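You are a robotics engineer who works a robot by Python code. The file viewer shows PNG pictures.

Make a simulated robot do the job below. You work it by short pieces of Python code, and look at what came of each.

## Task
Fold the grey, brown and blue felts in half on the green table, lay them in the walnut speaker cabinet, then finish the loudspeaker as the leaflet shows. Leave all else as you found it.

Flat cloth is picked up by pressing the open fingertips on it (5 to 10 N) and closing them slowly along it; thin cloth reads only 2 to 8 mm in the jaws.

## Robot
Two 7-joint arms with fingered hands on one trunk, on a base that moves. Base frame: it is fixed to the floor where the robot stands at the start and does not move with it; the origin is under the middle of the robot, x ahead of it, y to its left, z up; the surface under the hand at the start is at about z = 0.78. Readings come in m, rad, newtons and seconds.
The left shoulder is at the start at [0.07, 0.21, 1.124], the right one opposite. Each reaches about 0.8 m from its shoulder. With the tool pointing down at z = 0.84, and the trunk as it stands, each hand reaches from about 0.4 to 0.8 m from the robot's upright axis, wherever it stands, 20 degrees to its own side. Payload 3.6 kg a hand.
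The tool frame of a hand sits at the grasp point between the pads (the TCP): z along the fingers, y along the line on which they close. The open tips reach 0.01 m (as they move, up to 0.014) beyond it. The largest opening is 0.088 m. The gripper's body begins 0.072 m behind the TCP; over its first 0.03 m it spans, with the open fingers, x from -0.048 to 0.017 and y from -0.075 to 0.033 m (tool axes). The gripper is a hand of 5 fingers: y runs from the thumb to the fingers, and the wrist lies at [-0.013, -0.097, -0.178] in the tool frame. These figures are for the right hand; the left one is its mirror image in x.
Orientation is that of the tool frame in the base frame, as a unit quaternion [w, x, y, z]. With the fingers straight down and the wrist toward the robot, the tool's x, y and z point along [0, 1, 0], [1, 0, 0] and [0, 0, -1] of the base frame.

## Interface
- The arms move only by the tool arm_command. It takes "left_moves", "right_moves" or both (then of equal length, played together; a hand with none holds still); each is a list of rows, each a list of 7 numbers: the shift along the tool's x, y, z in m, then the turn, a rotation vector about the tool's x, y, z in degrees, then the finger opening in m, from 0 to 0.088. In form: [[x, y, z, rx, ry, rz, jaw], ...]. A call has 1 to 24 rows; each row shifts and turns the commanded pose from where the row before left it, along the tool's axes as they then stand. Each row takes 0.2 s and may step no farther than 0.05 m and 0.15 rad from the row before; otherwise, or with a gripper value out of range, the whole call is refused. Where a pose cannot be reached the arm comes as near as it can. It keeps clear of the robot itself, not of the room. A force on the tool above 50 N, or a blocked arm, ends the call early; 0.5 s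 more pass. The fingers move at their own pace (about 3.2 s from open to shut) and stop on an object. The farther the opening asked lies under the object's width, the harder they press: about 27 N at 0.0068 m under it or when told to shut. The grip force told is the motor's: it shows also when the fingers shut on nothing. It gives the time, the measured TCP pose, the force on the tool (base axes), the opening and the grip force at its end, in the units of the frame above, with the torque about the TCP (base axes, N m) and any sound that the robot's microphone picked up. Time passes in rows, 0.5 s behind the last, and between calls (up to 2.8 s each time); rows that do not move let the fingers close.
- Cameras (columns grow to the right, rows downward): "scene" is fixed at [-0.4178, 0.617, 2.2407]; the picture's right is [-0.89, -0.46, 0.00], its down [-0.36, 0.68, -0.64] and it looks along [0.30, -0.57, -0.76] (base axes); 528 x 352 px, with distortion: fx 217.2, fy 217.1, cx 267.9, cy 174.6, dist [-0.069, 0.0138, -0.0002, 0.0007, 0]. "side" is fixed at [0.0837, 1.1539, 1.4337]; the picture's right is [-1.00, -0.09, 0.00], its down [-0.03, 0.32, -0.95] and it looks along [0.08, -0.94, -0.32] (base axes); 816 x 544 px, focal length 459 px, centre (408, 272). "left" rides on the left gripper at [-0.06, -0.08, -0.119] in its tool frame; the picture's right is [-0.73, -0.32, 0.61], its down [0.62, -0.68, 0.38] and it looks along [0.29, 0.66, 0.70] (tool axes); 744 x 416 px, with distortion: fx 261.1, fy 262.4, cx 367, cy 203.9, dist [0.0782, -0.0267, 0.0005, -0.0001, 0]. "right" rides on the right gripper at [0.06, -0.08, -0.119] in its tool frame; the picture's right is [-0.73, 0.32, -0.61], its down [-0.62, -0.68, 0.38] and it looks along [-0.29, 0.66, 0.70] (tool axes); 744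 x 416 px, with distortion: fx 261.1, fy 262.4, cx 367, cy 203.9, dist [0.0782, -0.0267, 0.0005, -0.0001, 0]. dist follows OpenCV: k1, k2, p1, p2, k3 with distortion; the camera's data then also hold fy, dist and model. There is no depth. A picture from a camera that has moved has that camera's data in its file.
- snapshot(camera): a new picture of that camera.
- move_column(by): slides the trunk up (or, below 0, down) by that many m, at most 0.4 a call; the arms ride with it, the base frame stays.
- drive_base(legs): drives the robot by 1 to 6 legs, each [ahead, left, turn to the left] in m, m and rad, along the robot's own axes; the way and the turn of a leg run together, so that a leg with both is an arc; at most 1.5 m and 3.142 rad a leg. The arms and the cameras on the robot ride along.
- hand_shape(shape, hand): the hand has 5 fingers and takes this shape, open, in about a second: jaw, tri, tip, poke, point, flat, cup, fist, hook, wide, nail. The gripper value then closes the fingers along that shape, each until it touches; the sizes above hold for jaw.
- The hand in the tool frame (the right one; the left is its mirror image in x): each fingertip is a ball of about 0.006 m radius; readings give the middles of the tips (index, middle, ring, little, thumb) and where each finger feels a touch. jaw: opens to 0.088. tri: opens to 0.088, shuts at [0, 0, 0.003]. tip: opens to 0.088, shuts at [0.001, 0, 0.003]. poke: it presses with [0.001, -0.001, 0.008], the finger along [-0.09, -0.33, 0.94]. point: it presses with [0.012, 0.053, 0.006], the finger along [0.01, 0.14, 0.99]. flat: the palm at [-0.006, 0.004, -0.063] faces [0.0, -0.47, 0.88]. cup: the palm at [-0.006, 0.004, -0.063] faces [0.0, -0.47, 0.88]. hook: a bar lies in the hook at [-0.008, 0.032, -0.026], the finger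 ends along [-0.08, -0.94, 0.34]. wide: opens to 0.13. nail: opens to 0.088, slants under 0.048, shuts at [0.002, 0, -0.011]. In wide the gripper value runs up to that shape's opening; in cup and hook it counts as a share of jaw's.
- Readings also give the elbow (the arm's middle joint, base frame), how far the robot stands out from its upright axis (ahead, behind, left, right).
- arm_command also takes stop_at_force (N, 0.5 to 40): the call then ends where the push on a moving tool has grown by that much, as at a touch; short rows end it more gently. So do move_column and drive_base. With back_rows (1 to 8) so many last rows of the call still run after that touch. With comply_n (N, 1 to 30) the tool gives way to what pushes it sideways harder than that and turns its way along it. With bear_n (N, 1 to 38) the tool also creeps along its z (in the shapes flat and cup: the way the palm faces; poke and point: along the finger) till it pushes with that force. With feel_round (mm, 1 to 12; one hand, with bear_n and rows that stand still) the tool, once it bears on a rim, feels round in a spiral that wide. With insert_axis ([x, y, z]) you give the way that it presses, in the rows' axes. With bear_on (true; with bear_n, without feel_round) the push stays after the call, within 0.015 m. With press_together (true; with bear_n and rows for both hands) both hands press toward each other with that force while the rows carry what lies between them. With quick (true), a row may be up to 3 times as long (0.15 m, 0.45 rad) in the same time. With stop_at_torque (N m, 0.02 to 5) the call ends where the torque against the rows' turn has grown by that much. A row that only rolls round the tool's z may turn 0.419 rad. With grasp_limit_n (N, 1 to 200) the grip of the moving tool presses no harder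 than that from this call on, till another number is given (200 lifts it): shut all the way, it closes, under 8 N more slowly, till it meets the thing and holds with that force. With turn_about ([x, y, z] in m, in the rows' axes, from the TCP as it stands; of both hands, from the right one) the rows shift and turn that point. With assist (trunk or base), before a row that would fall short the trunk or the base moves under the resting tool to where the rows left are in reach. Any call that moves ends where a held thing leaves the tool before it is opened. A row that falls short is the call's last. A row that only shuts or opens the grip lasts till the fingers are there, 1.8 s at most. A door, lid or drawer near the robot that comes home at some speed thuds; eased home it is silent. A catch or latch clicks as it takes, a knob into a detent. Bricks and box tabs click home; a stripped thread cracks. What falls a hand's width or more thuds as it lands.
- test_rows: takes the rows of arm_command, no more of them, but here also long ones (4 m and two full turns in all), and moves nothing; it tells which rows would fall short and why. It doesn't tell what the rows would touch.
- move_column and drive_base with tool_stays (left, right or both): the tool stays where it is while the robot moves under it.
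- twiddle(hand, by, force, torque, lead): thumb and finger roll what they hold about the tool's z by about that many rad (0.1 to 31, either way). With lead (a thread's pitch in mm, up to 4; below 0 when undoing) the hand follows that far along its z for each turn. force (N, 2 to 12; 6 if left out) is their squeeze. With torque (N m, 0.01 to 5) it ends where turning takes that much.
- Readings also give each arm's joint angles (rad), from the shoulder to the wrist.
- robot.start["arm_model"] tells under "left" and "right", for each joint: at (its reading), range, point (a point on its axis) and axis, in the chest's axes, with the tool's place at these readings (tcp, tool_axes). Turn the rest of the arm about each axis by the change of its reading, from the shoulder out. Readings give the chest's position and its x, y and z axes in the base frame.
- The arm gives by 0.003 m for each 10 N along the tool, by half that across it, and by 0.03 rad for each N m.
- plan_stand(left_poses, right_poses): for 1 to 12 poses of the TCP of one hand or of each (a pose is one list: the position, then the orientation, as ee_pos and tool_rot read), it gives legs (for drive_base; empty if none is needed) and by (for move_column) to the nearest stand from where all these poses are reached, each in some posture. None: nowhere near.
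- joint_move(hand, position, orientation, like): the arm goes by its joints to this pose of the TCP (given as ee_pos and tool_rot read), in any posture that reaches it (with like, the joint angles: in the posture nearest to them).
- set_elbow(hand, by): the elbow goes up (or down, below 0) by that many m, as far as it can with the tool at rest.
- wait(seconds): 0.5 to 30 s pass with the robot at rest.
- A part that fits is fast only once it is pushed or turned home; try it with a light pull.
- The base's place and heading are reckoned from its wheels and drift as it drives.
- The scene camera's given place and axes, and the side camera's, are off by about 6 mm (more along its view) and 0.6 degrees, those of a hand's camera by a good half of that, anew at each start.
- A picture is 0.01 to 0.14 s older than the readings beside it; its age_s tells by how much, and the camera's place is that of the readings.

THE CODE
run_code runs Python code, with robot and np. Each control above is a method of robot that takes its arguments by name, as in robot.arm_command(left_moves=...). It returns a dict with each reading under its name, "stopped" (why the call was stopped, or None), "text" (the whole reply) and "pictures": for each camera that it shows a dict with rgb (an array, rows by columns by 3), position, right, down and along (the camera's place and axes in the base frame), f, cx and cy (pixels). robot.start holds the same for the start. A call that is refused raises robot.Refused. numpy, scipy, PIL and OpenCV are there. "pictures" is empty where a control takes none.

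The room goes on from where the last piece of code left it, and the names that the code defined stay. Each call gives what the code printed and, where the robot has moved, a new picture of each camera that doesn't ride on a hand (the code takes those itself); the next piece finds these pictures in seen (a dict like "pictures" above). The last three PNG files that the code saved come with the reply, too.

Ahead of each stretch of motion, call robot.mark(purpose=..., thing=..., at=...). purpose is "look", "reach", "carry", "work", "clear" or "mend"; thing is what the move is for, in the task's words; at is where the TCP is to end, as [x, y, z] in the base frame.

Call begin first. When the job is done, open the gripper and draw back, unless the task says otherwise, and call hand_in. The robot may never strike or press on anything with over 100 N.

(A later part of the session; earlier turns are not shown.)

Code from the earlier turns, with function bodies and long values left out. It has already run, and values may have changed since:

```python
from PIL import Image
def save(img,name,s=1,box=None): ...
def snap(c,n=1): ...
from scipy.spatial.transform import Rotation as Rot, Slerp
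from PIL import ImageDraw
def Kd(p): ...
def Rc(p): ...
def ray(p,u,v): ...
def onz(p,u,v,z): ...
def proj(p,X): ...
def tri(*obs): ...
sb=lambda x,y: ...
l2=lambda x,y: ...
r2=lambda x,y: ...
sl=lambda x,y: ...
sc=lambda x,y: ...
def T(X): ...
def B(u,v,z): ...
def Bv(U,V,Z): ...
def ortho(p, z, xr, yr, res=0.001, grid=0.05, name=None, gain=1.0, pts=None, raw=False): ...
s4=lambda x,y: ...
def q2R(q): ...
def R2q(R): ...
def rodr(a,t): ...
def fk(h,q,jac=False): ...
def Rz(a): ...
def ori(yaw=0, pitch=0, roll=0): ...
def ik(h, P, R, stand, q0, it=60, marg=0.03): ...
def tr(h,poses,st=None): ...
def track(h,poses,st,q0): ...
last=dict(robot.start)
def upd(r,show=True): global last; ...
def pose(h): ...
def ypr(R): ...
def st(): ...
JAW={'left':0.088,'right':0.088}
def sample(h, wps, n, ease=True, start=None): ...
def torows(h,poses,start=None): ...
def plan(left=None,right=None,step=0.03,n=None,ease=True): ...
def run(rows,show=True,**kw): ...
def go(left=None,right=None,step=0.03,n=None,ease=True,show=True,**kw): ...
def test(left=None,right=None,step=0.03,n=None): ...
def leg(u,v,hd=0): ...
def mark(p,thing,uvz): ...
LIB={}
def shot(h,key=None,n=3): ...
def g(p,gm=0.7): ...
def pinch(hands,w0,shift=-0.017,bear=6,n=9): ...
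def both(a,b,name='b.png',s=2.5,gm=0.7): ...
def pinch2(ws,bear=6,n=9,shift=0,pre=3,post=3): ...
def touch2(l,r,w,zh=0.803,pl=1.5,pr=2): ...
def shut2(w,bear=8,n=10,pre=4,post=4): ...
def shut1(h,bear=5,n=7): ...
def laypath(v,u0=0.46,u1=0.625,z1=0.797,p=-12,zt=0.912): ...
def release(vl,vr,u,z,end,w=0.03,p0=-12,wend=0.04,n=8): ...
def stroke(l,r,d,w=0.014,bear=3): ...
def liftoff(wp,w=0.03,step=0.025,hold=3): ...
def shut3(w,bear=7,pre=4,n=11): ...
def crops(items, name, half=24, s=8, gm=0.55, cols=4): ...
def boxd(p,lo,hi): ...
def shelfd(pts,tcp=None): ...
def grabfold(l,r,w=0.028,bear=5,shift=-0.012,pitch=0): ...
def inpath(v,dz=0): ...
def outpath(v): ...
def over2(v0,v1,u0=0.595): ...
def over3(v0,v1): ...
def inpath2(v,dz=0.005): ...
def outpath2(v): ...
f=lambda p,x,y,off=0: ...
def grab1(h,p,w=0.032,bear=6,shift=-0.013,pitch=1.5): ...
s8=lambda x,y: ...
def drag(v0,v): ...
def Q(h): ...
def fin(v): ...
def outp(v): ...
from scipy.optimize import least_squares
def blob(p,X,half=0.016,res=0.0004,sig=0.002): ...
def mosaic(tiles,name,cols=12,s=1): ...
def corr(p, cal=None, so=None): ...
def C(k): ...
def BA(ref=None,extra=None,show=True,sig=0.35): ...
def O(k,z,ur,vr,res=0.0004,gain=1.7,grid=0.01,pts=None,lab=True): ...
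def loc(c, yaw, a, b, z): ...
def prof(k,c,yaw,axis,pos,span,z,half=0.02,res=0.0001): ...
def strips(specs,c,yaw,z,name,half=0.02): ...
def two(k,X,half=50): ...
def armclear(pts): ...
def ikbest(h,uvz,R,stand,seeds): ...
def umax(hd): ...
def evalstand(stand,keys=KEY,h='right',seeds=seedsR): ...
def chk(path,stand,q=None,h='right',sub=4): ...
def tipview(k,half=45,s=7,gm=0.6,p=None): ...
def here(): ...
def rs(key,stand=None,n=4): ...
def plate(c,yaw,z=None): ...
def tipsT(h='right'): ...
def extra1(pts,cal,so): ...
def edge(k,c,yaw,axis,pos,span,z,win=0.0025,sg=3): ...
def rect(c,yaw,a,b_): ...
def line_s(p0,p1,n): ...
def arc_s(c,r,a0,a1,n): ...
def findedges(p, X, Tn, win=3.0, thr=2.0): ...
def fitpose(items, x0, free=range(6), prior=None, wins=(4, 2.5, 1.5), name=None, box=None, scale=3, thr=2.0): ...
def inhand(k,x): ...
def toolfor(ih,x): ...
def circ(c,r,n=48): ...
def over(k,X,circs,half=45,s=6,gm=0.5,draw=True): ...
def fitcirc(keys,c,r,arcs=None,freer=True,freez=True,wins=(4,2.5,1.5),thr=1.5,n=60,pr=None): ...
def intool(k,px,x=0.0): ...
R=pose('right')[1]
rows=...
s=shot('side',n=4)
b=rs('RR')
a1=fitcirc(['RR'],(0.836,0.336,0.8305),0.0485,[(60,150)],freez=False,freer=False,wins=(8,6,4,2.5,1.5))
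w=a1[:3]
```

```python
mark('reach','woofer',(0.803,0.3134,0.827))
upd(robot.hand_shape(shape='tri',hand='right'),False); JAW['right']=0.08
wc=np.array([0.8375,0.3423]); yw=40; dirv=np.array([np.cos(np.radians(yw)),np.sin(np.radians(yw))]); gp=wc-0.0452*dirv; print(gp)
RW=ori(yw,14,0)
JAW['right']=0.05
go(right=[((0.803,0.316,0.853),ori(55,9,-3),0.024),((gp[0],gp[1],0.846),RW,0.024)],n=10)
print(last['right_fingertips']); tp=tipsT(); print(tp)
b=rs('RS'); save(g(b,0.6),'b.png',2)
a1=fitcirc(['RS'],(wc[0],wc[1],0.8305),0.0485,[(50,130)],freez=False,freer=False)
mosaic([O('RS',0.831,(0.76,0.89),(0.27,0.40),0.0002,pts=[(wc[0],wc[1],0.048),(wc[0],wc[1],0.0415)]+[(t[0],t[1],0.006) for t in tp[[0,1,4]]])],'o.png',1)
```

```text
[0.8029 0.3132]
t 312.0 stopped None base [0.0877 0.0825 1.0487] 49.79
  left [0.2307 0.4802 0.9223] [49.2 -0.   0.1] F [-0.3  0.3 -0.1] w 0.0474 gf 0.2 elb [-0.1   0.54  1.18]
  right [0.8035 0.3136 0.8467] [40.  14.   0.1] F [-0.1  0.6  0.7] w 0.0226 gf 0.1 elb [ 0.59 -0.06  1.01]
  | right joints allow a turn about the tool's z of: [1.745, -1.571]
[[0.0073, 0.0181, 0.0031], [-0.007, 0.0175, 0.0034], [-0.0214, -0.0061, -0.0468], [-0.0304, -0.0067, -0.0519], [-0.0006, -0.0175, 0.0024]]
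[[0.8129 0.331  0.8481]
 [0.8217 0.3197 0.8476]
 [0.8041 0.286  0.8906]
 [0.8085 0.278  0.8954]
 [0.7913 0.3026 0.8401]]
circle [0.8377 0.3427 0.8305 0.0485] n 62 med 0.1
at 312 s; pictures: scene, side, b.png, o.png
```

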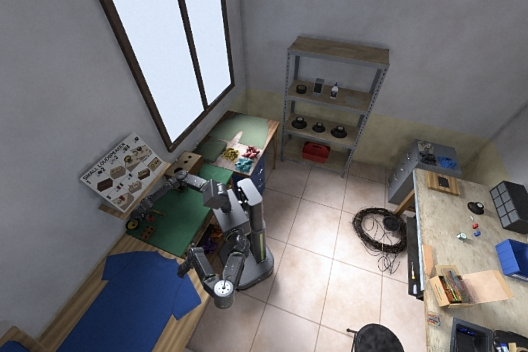

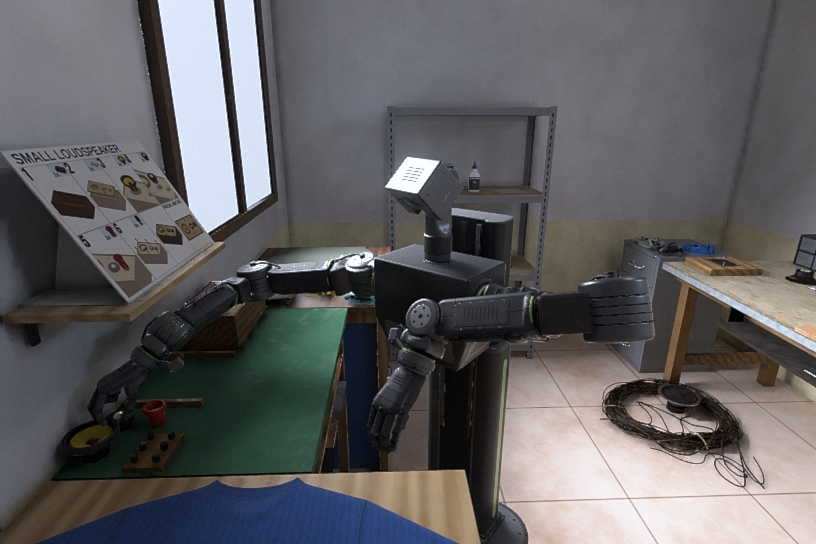

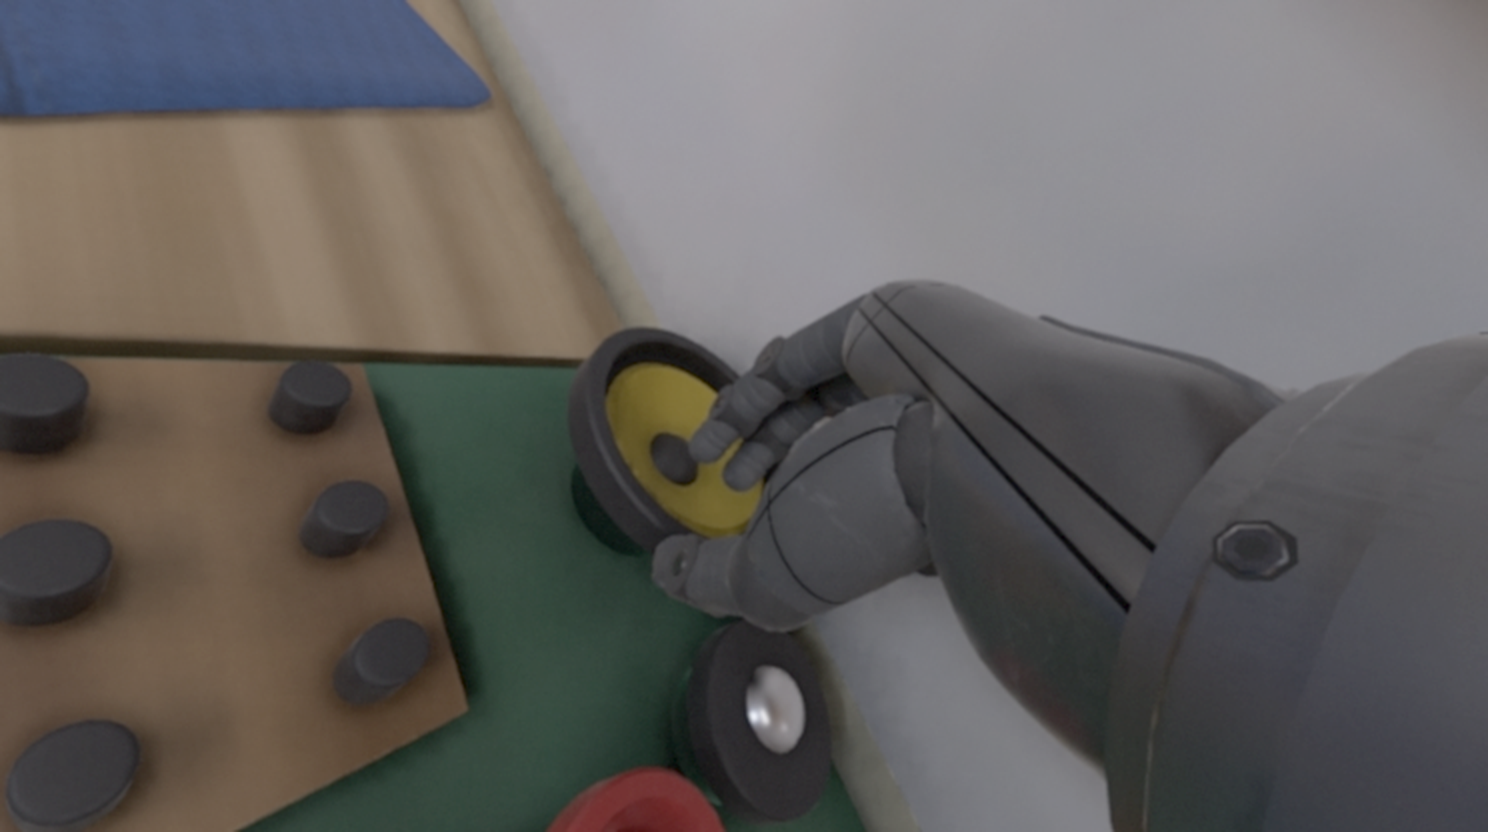

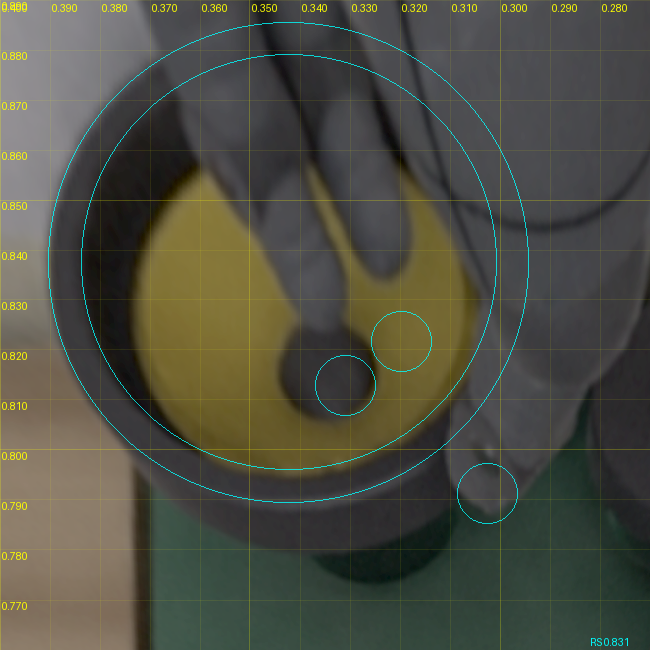

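```python
go(right=[((gp[0],gp[1],0.8262),RW,0.024)],n=5,stop_at_force=3)
if not last['stopped']:
    r=upd(robot.arm_command(right_moves=[[0,0,0,0,0,0,0.0]]*3)); JAW['right']=0
    print(last['right_fingertips'],last['right_wrist_torque']); print(tipsT())
b=rs('RT'); save(g(b,0.6),'b.png',2)
```

```text
t 313.6 stopped None base [0.0877 0.0825 1.0487] 49.79
  left [0.2307 0.4801 0.9224] [49.2 -0.   0.1] F [-0.3  0.2 -0.2] w 0.0474 gf 0.1 elb [-0.1   0.54  1.18]
  right [0.8026 0.3135 0.8253] [40.1 14.   0.1] F [0.4 0.2 0.8] w 0.0226 gf 0.1 elb [ 0.59 -0.05  1.01]
  | right joints allow a turn about the tool's z of: [0.873, -0.349]
t 315.4 stopped None base [0.0877 0.0825 1.0487] 49.79
  left [0.2303 0.4802 0.9223] [49.3 -0.   0.1] F [-0.4  0.1  0. ] w 0.0474 gf 0.0 elb [-0.1   0.54  1.18]
  right [0.8024 0.3141 0.8272] [40.3 14.5 -0. ] F [0.9 1.3 4.3] w 0.0094 gf 20.0 elb [ 0.59 -0.05  1.01]
  | left_mean force: [-0.35, 0.04, -0.17]
  | right_mean force: [0.93, 1.04, 2.84]
  | right_touch: [[0.0074, 0.0106, 0.0083], [-0.0096, 0.0108, 0.0087], -, -, [0.0001, -0.0031, 0.0022]]
  | right joints allow a turn about the tool's z of: [0.873, -0.349]
[[0.0054, 0.0109, 0.0035], [-0.0079, 0.0123, 0.0038], [-0.0213, -0.0055, -0.0518], [-0.0308, -0.0065, -0.0561], [0.0002, -0.0072, 0.0028]] [0.02, 0.01, 0.09]
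[[0.8076 0.3256 0.8265]
 [0.8173 0.3164 0.8266]
 [0.8022 0.2861 0.876 ]
 [0.8068 0.2776 0.8799]
 [0.7975 0.3102 0.8227]]
at 315 s; pictures: scene, side, b.png
```

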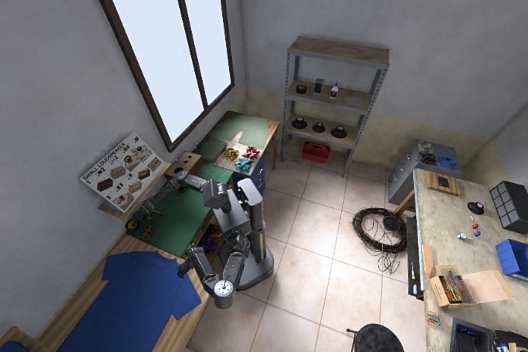

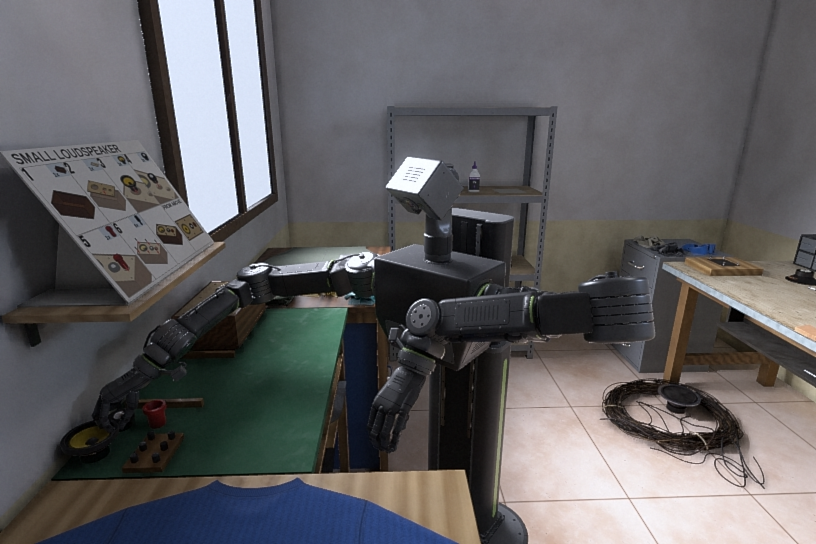

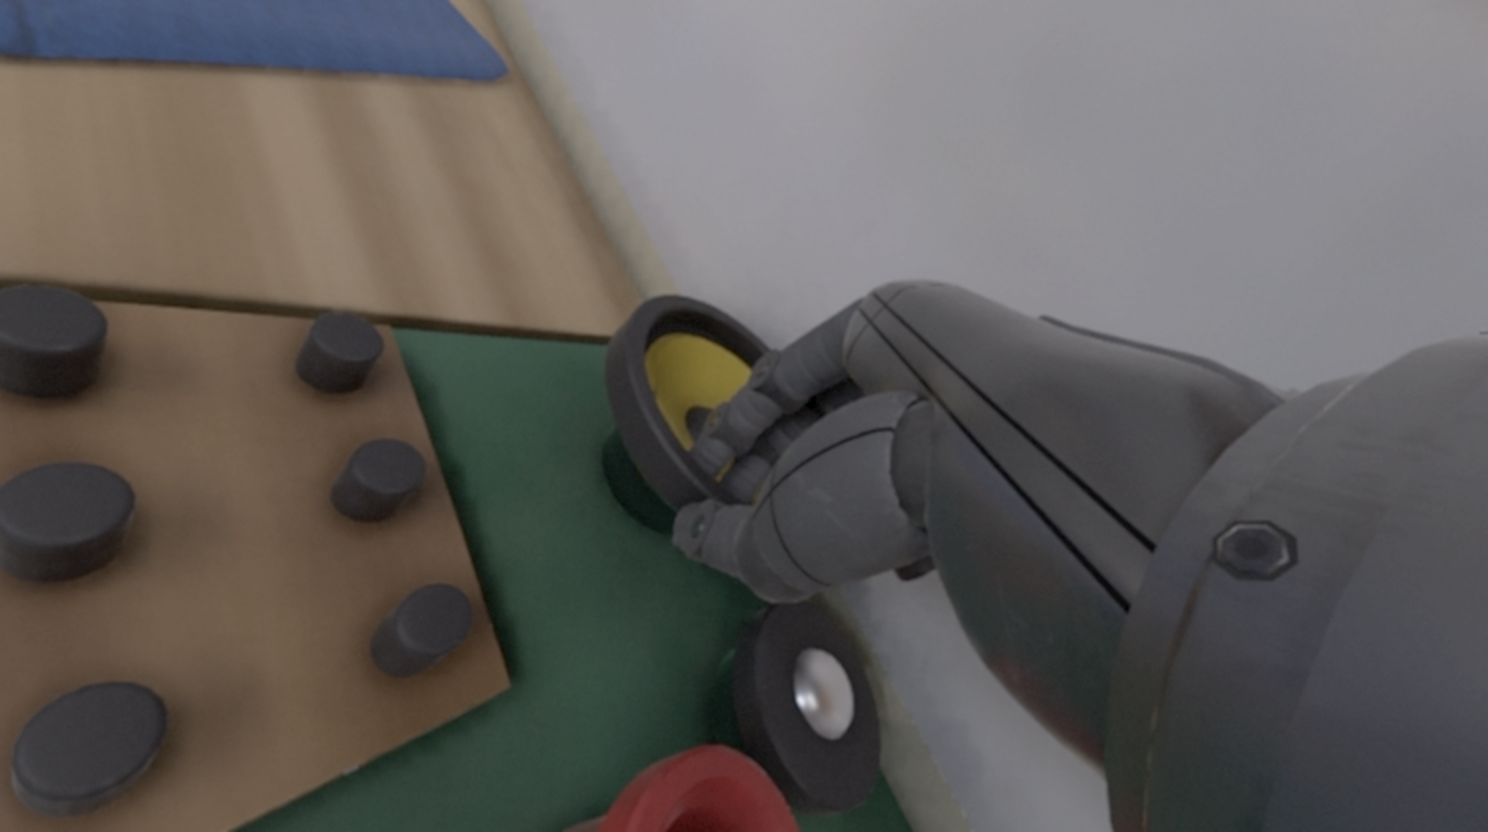

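```python
mark('carry','woofer',(0.736,-0.197,0.897))
def up(dz,jaw=0.0,h='right'):
    R=pose(h)[1]; d=R.T@np.array([0,0,dz]); return [float(d[0]),float(d[1]),float(d[2]),0,0,0,jaw]
r=upd(robot.arm_command(right_moves=[up(0.001),up(0.001),up(0),up(0)]),False); print(last['stopped'],last.get('right_touch'),last['right_gripper_force'],last['right_force'])
r=upd(robot.arm_command(right_moves=[up(0.002),up(0.003),up(0.003),up(0.003),up(0),up(0)]))
print(last['right_fingertips'],last['right_wrist_torque'])
b=rs('RU'); save(g(b,0.6),'b.png',2)
s=shot('side',n=4); save(g(s,0.55),'s.png',8,(40,370,170,480))
```

```text
None [[0.005, 0.0089, 0.0081], [-0.0121, 0.0113, 0.0096], None, None, [0.0022, -0.0024, 0.0023]] 26.4 [-4.4, 0.3, 4.1]
t 317.8 stopped None base [0.0877 0.0825 1.0487] 49.79
  left [0.23   0.4803 0.9225] [49.2  0.1  0.1] F [-0.2 -0.1 -0.3] w 0.0474 gf 0.0 elb [-0.1   0.54  1.18]
  right [0.8007 0.3131 0.8389] [40.4 14.1  0.1] F [-6.4  0.3  1.1] w 0.0082 gf 26.7 elb [ 0.59 -0.06  1.01]
  | left_mean force: [-0.18, -0.32, -0.17]
  | right_mean force: [-5.61, -0.65, 0.97]
  | right_touch: [[0.004, 0.0085, 0.0056], [-0.0123, 0.0112, 0.0095], -, -, [0.002, -0.003, 0.0031]]
  | right joints allow a turn about the tool's z of: [1.745, -1.571]
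[[0.0025, 0.0101, 0.0014], [-0.0095, 0.0127, 0.0035], [-0.0211, -0.0042, -0.0546], [-0.0313, -0.0039, -0.0589], [0.0022, -0.005, 0.0009]] [-0.02, 0.02, 0.12]
at 318 s; pictures: scene, side, b.png, s.png
```

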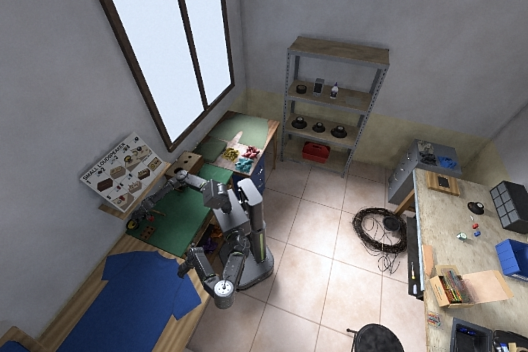

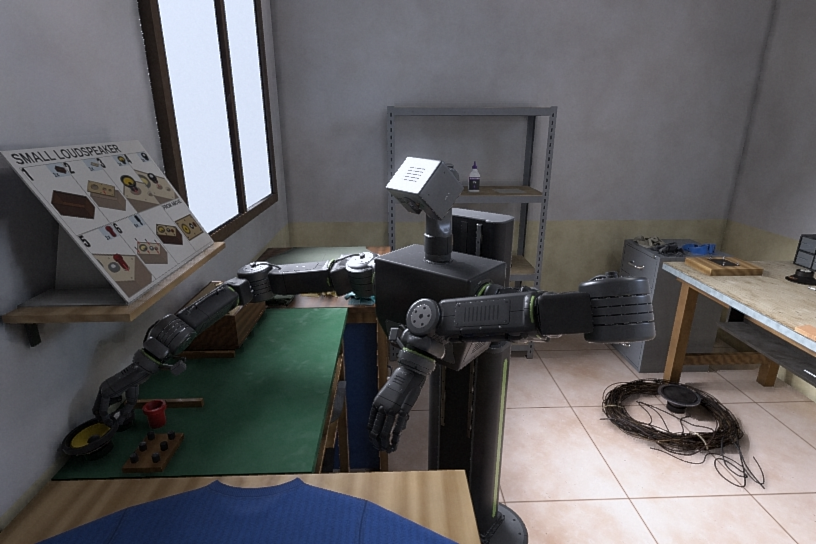

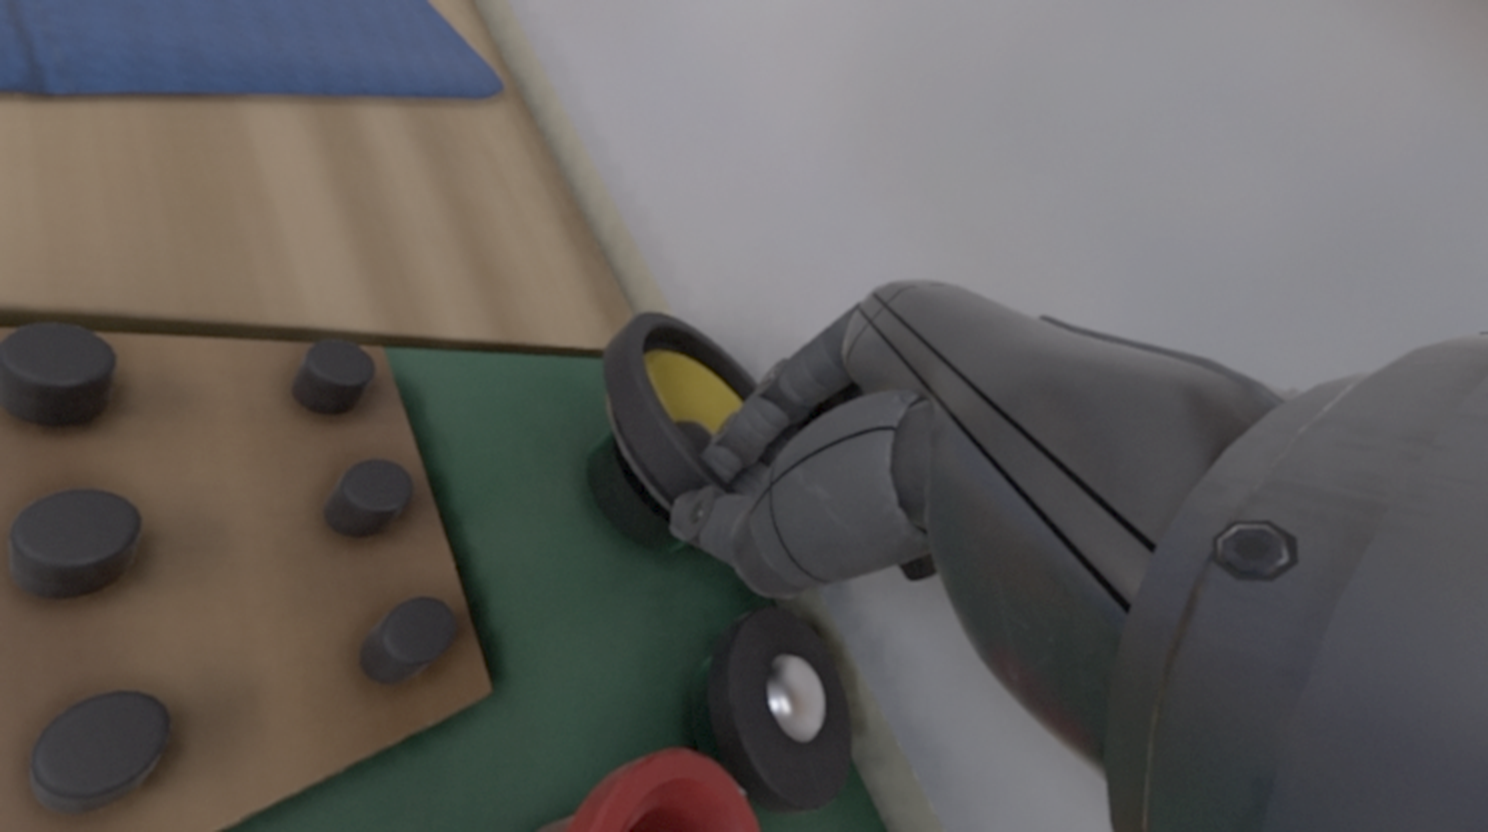

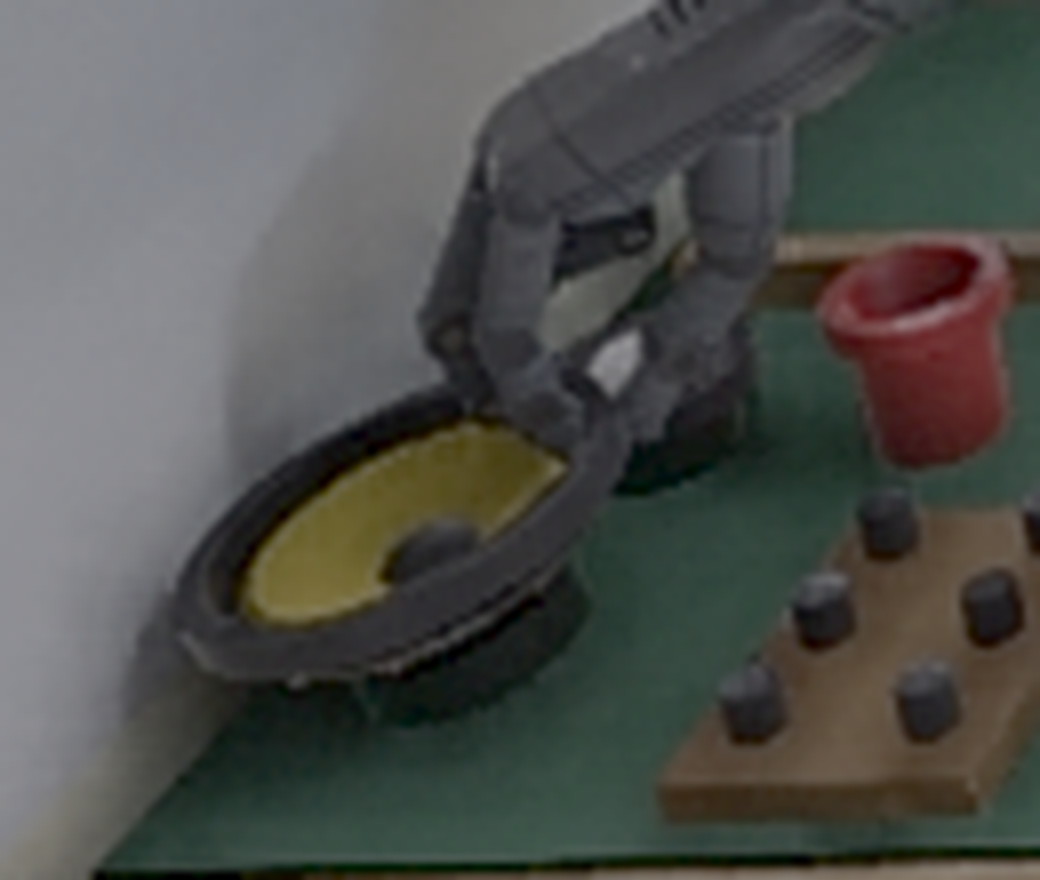

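```python
p0=T(pose('right')[0])
go(right=[((p0[0]-0.007,p0[1],p0[2]+0.001),ori(41,16,0),0),((p0[0]-0.014,p0[1]-0.001,p0[2]+0.005),ori(42,20,0),0)],n=6)
print(last['right_fingertips'],last['right_wrist_torque'])
b=rs('RV'); save(g(b,0.6),'b.png',2)
s=shot('side',n=4); save(g(s,0.55),'s.png',8,(40,370,170,480))
```

```text
t 319.6 stopped None base [0.0876 0.0825 1.0489] 49.79
  left [0.2307 0.4801 0.9224] [49.3 -0.   0.1] F [-0.2 -0.6 -0.1] w 0.0474 gf 0.1 elb [-0.1   0.54  1.18]
  right [0.7887 0.3121 0.8434] [41.7 19.8 -0. ] F [-0.2  0.9  0.2] w 0.0078 gf 27.1 elb [ 0.59 -0.07  1.01]
  | right_touch: [[0.0012, 0.0109, 0.0011], [-0.0057, 0.0085, 0.0091], -, -, [0.0041, 0.0019, 0.0015]]
  | right joints allow a turn about the tool's z of: [0.873, -0.349]
[[0.0008, 0.0113, 0.0034], [-0.0089, 0.0106, 0.0038], [-0.0211, -0.0042, -0.0546], [-0.0313, -0.0039, -0.0589], [0.0047, -0.0016, 0.0007]] [-0.11, 0.07, -0.01]
at 320 s; pictures: scene, side, b.png, s.png
```

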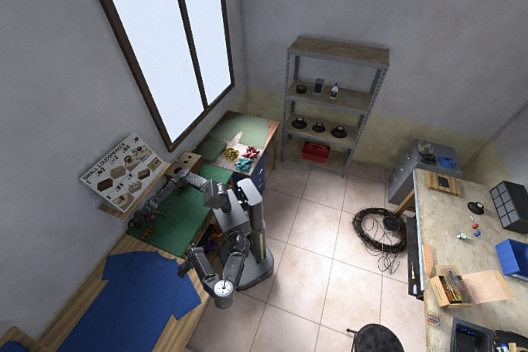

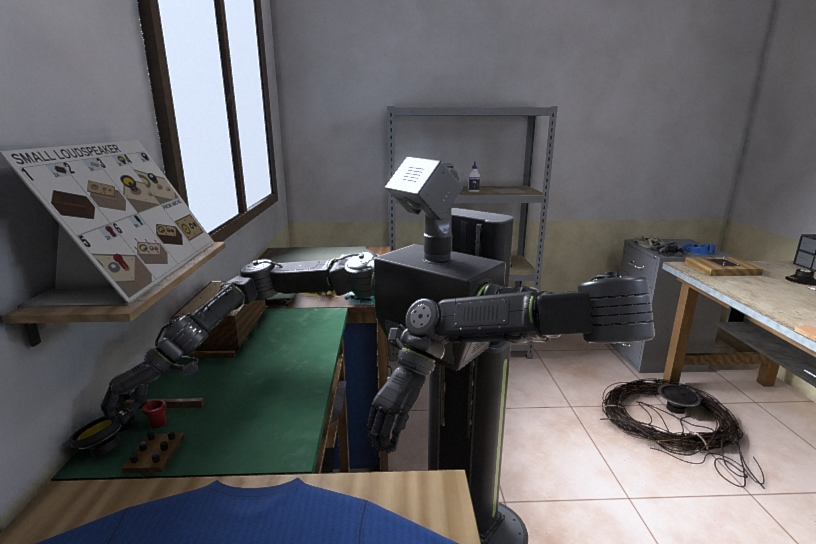

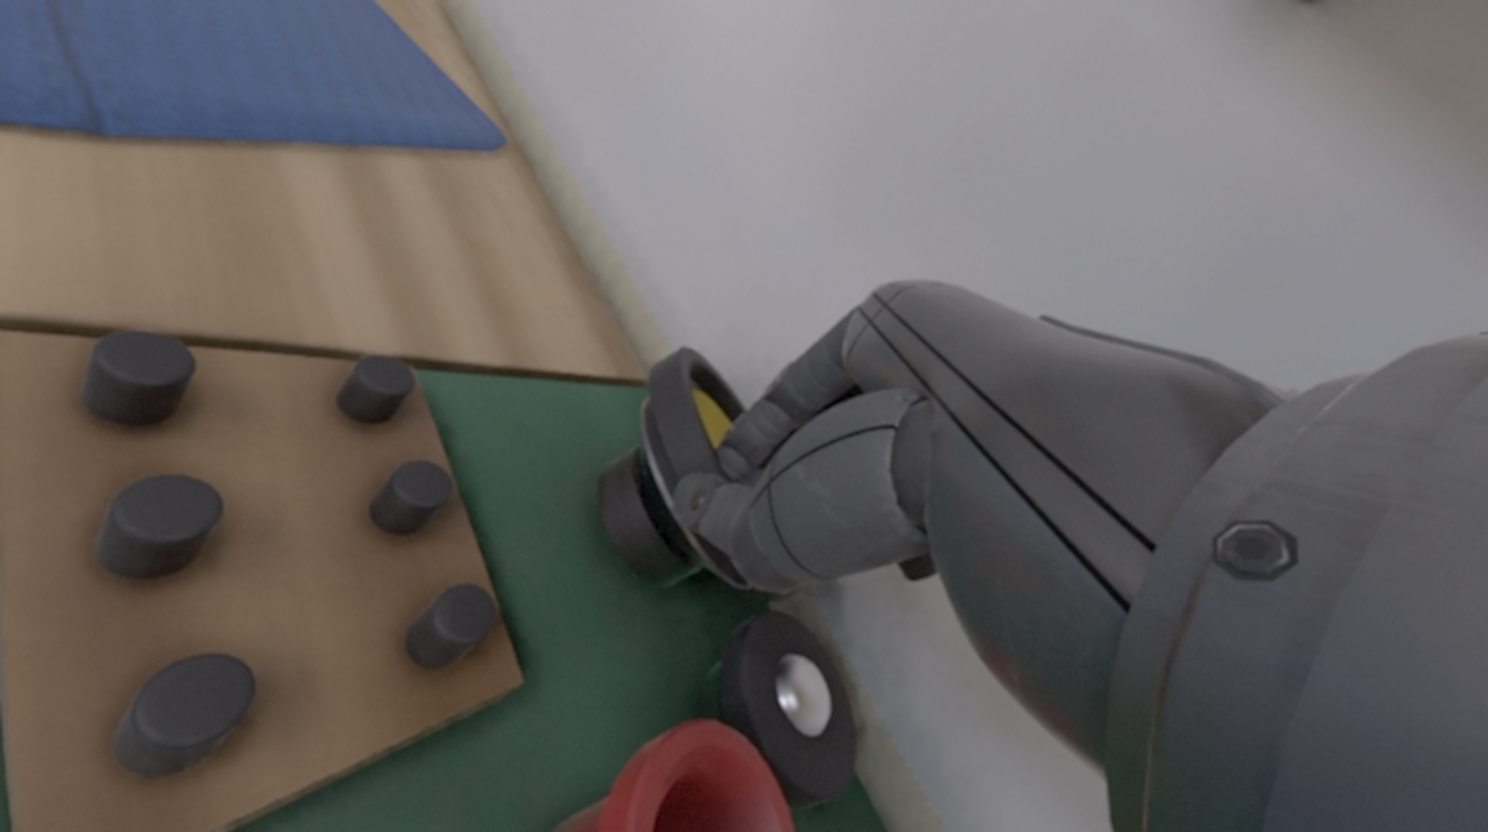

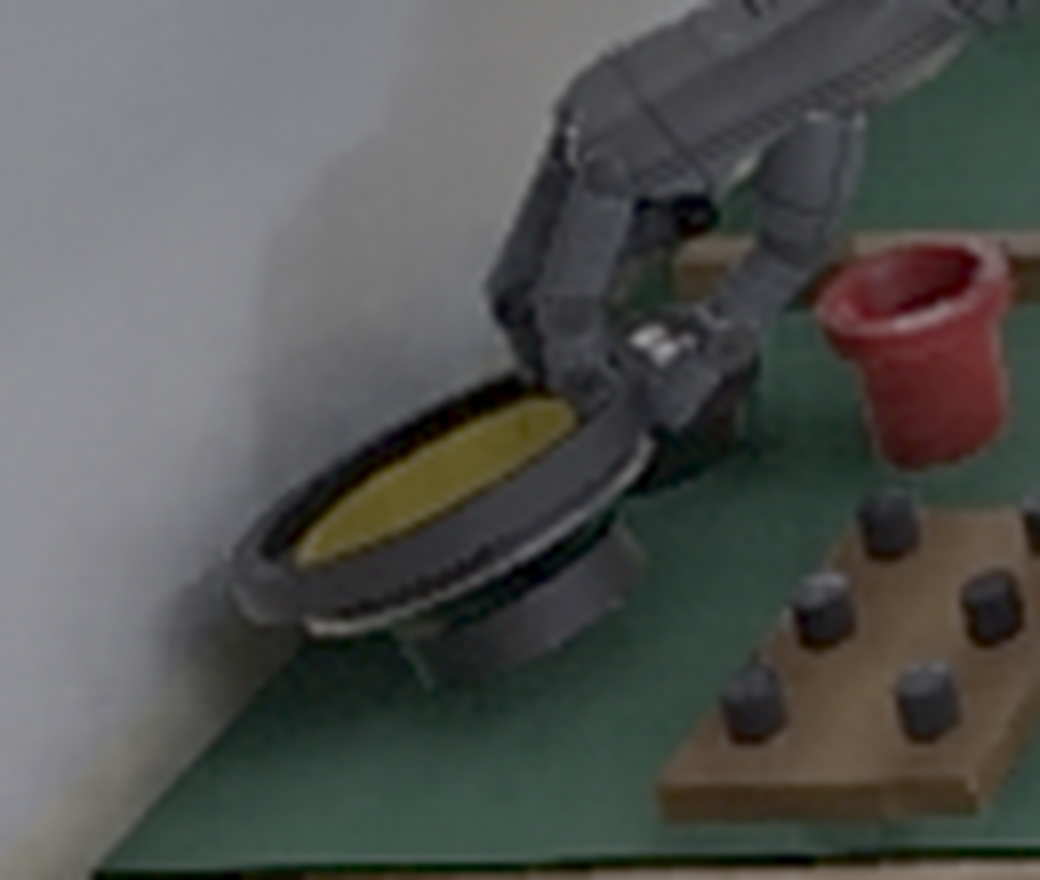

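```python
def wover(p,x,prof,X=None,half=70,s=6,gm=0.5):
    R=Rot.from_rotvec(x[3:]).as_matrix(); c=proj(p,B(*(x[:3]+R@np.array([0,0,-0.02])))); x0,y0=int(c[0])-half,int(c[1])-half
    I=Image.fromarray(g(p,gm)).crop((x0,y0,x0+2*half,y0+2*half)).resize((2*half*s,2*half*s),Image.BICUBIC); D=ImageDraw.Draw(I,'RGBA')
    cols=['cyan','yellow','magenta','lime','orange','white']
    for i,(r,z) in enumerate(prof):
        q=(proj(p,Bv(*(circ((0,0,z),r,50)@R.T+x[:3]).T))-[x0,y0]+.5)*s
        for x_ in q: D.ellipse([x_[0]-.8,x_[1]-.8,x_[0]+.8,x_[1]+.8],fill=cols[i%6])
    return np.array(I)
WP=[(0.048,0),(0.048,-0.012),(0.039,-0.02),(0.0255,-0.032),(0.0255,-0.05)]
x0=np.array([0.8375,0.3425,0.831,0,0,0])
mosaic([wover(C('RT'),x0,WP,half=80,s=4),wover(C('RI'),np.array([0.833,0.3425,0.831,0,0,0]),WP,half=64,s=5),wover(C('Rx'),np.array([0.833,0.3425,0.831,0,0,0]),WP,half=53,s=6)],'o.png',3)
save(g(LIB['RV'],0.45),'b.png',7,(280,155,410,310))
```

```text
at 320 s; pictures: o.png, b.png
```

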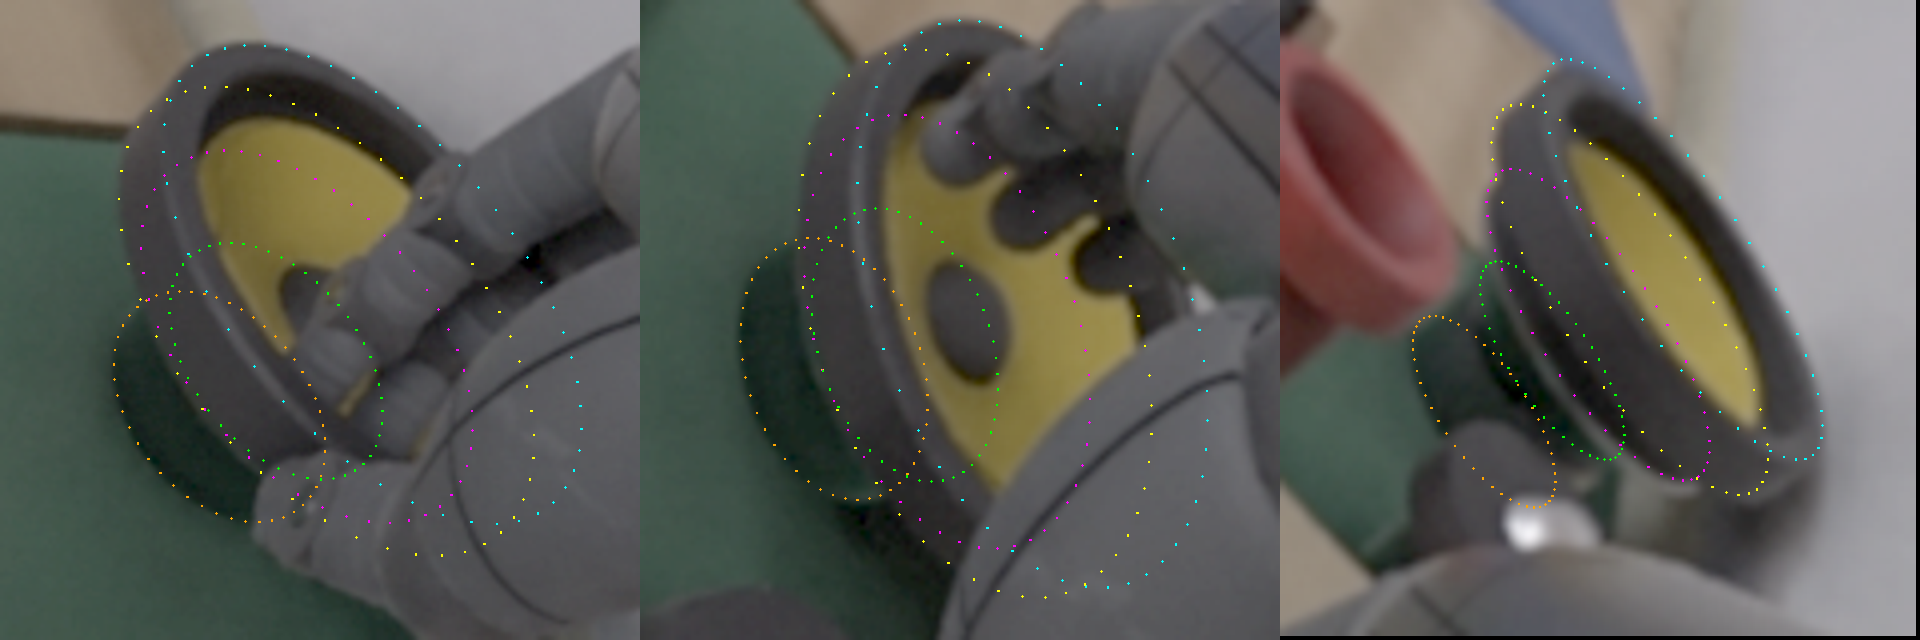

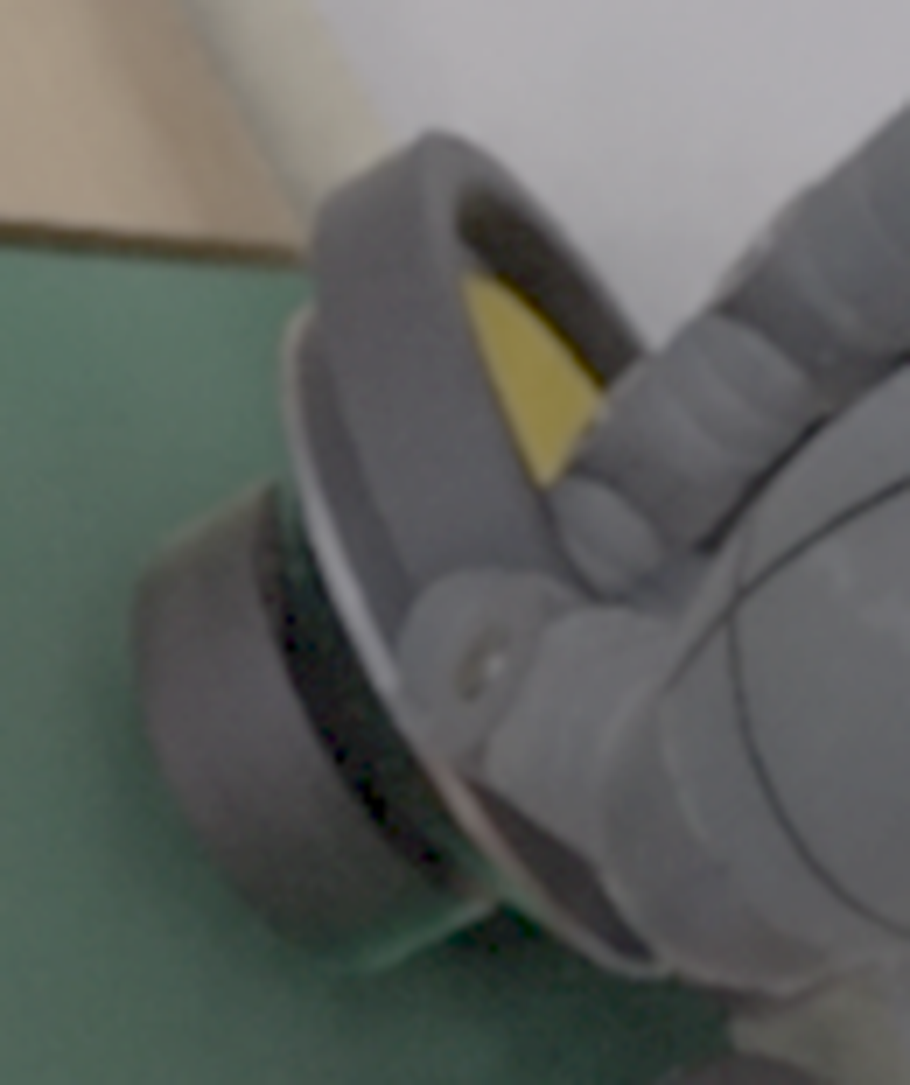

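```python
def fitrev(obs,x0,prior=0.02):
    # obs: (picture,(r,z),[pixels])
    def f(y):
        R=Rot.from_rotvec([y[3],y[4],0]).as_matrix(); out=[]
        for p,(r,z),px in obs:
            q=proj(p,Bv(*(circ((0,0,z),r,720)@R.T+y[:3]).T)); px=np.array(px,float)
            d=np.linalg.norm(q[None]-px[:,None],axis=2); i=np.clip(d.argmin(1),1,718); t=q[i+1]-q[i-1]; t/=np.linalg.norm(t,axis=1)[:,None]
            out.append((px-q[i])[:,0]*t[:,1]-(px-q[i])[:,1]*t[:,0])
        return np.concatenate(out+[(y[:3]-x0[:3])/prior*0.5])
    S=least_squares(f,np.array(x0[:5],float),x_scale=[.001,.001,.001,.02,.02],diff_step=None,loss='soft_l1',f_scale=0.7)
    print('fit',S.x[:3].round(4),np.degrees(S.x[3:]).round(1),'rms',S.fun.std().round(2)); return np.r_[S.x,0]
def PX(pts,o,s): return [((x/s)-0.5+o[0],(y/s)-0.5+o[1]) for x,y in pts]
p=C('RV'); o=(280,155)
obs=[(p,(0.048,0),PX([(440,130),(500,180),(560,245),(630,345)],o,7)),(p,(0.048,-0.012),PX([(318,215),(318,300),(345,400),(400,560)],o,7)),
 (p,(0.039,-0.021),PX([(283,350),(290,450),(330,590),(400,715),(470,830),(540,915),(620,968)],o,7)),(p,(0.0255,-0.05),PX([(133,600),(140,700),(190,830),(270,930),(350,968)],o,7)),
 (p,(0.0415,0),PX([(455,205),(470,190),(540,265),(600,345),(500,370),(540,490)],o,7))]
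xw=fitrev(obs,np.array([0.833,0.325,0.837,0,0.25,0]))
R=Rot.from_rotvec(xw[3:]).as_matrix(); mb=circ((0,0,-0.05),0.0255,72)@R.T+xw[:3]; fl=circ((0,0,0),0.048,72)@R.T+xw[:3]
print('lowest',mb[mb[:,2].argmin()],'far',fl[:,0].max())
s=shot('side',n=4)
mosaic([wover(p,xw,WP,half=80,s=5),wover(s,xw,WP,half=50,s=8)],'o.png',2)
```

```text
fit [0.8352 0.328  0.8344] [ 4.5 19.7] rms 0.75
lowest [0.8415 0.3255 0.7787] far 0.8804281946664115
at 320 s; pictures: o.png
```

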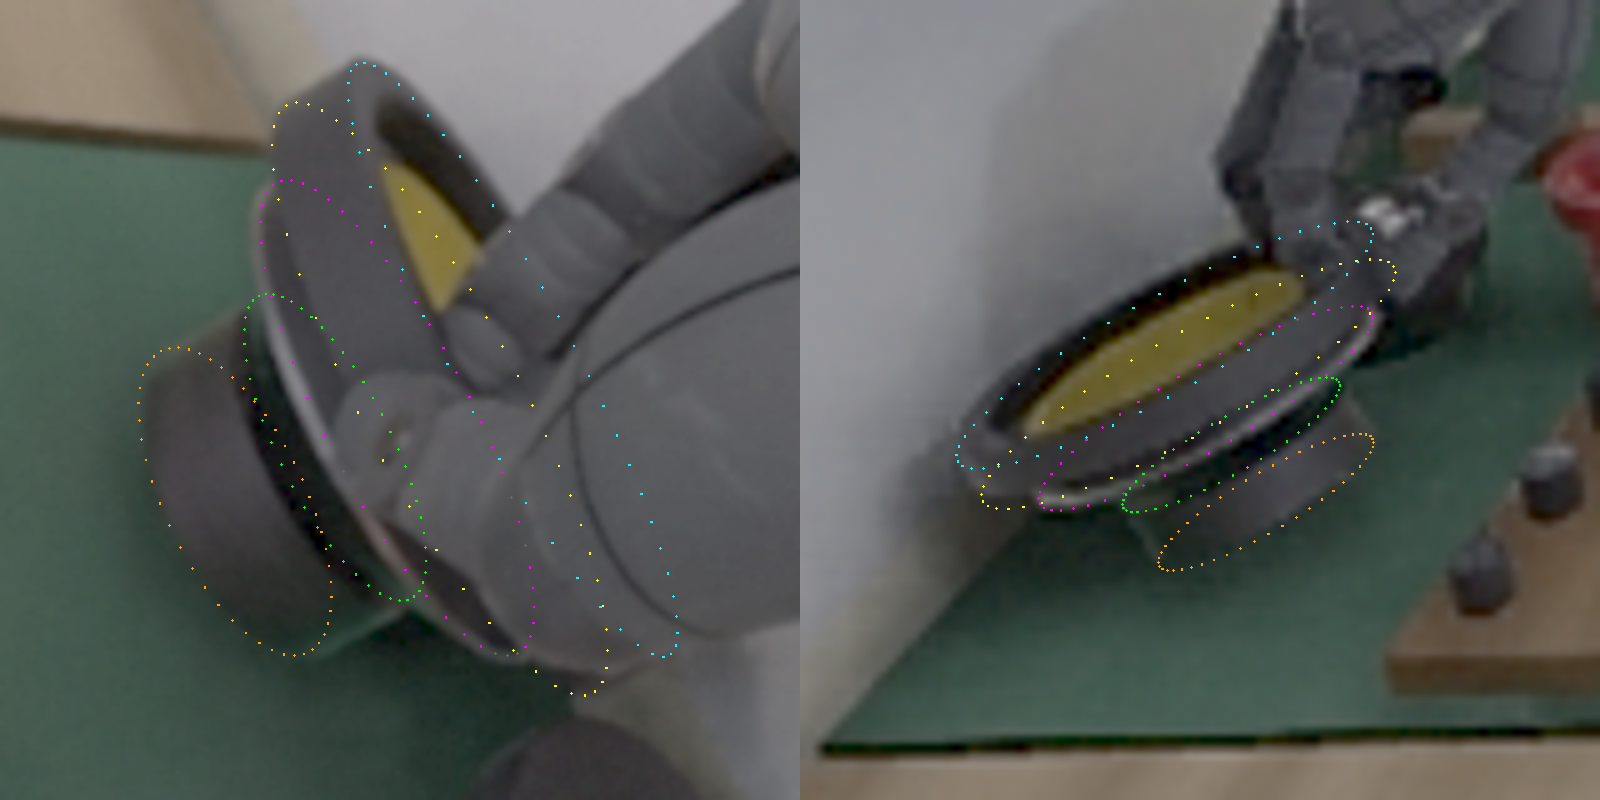

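```python
mark('mend','woofer',(0.755,0.327,0.8255))
go(right=[((0.772,0.322,0.840),ori(44,19,0),0),((0.755,0.327,0.8255),ori(46,12,0),0)],n=9)
print(last['right_fingertips'],last['right_wrist_torque'])
b=rs('RX'); save(g(b,0.6),'b.png',2)
s=shot('side',n=4); save(g(s,0.55),'s.png',8,(50,370,180,480))
```

```text
t 322.0 stopped None base [0.0876 0.0825 1.0489] 49.79
  left [0.2306 0.4798 0.9223] [49.2 -0.   0.1] F [-0.1  0.1  0. ] w 0.0474 gf 0.0 elb [-0.09  0.54  1.18]
  right [0.7549 0.3255 0.8288] [46.  12.3 -0.3] F [ 1.4 -2.6  6.6] w 0.0059 gf 26.8 elb [ 0.59 -0.06  1.01]
  | right_touch: [[0.0067, 0.0059, 0.0051], [-0.001, 0.0079, 0.0083], -, -, [0.0046, -0.0045, 0.0017]]
  | right joints allow a turn about the tool's z of: [1.92, -1.571]
[[0.0063, 0.0067, 0.0004], [-0.0045, 0.011, 0.0027], [-0.0211, -0.0042, -0.0546], [-0.0313, -0.0039, -0.0589], [0.0048, -0.0064, 0.0022]] [0.06, -0.05, -0.1]
at 322 s; pictures: scene, side, b.png, s.png
```

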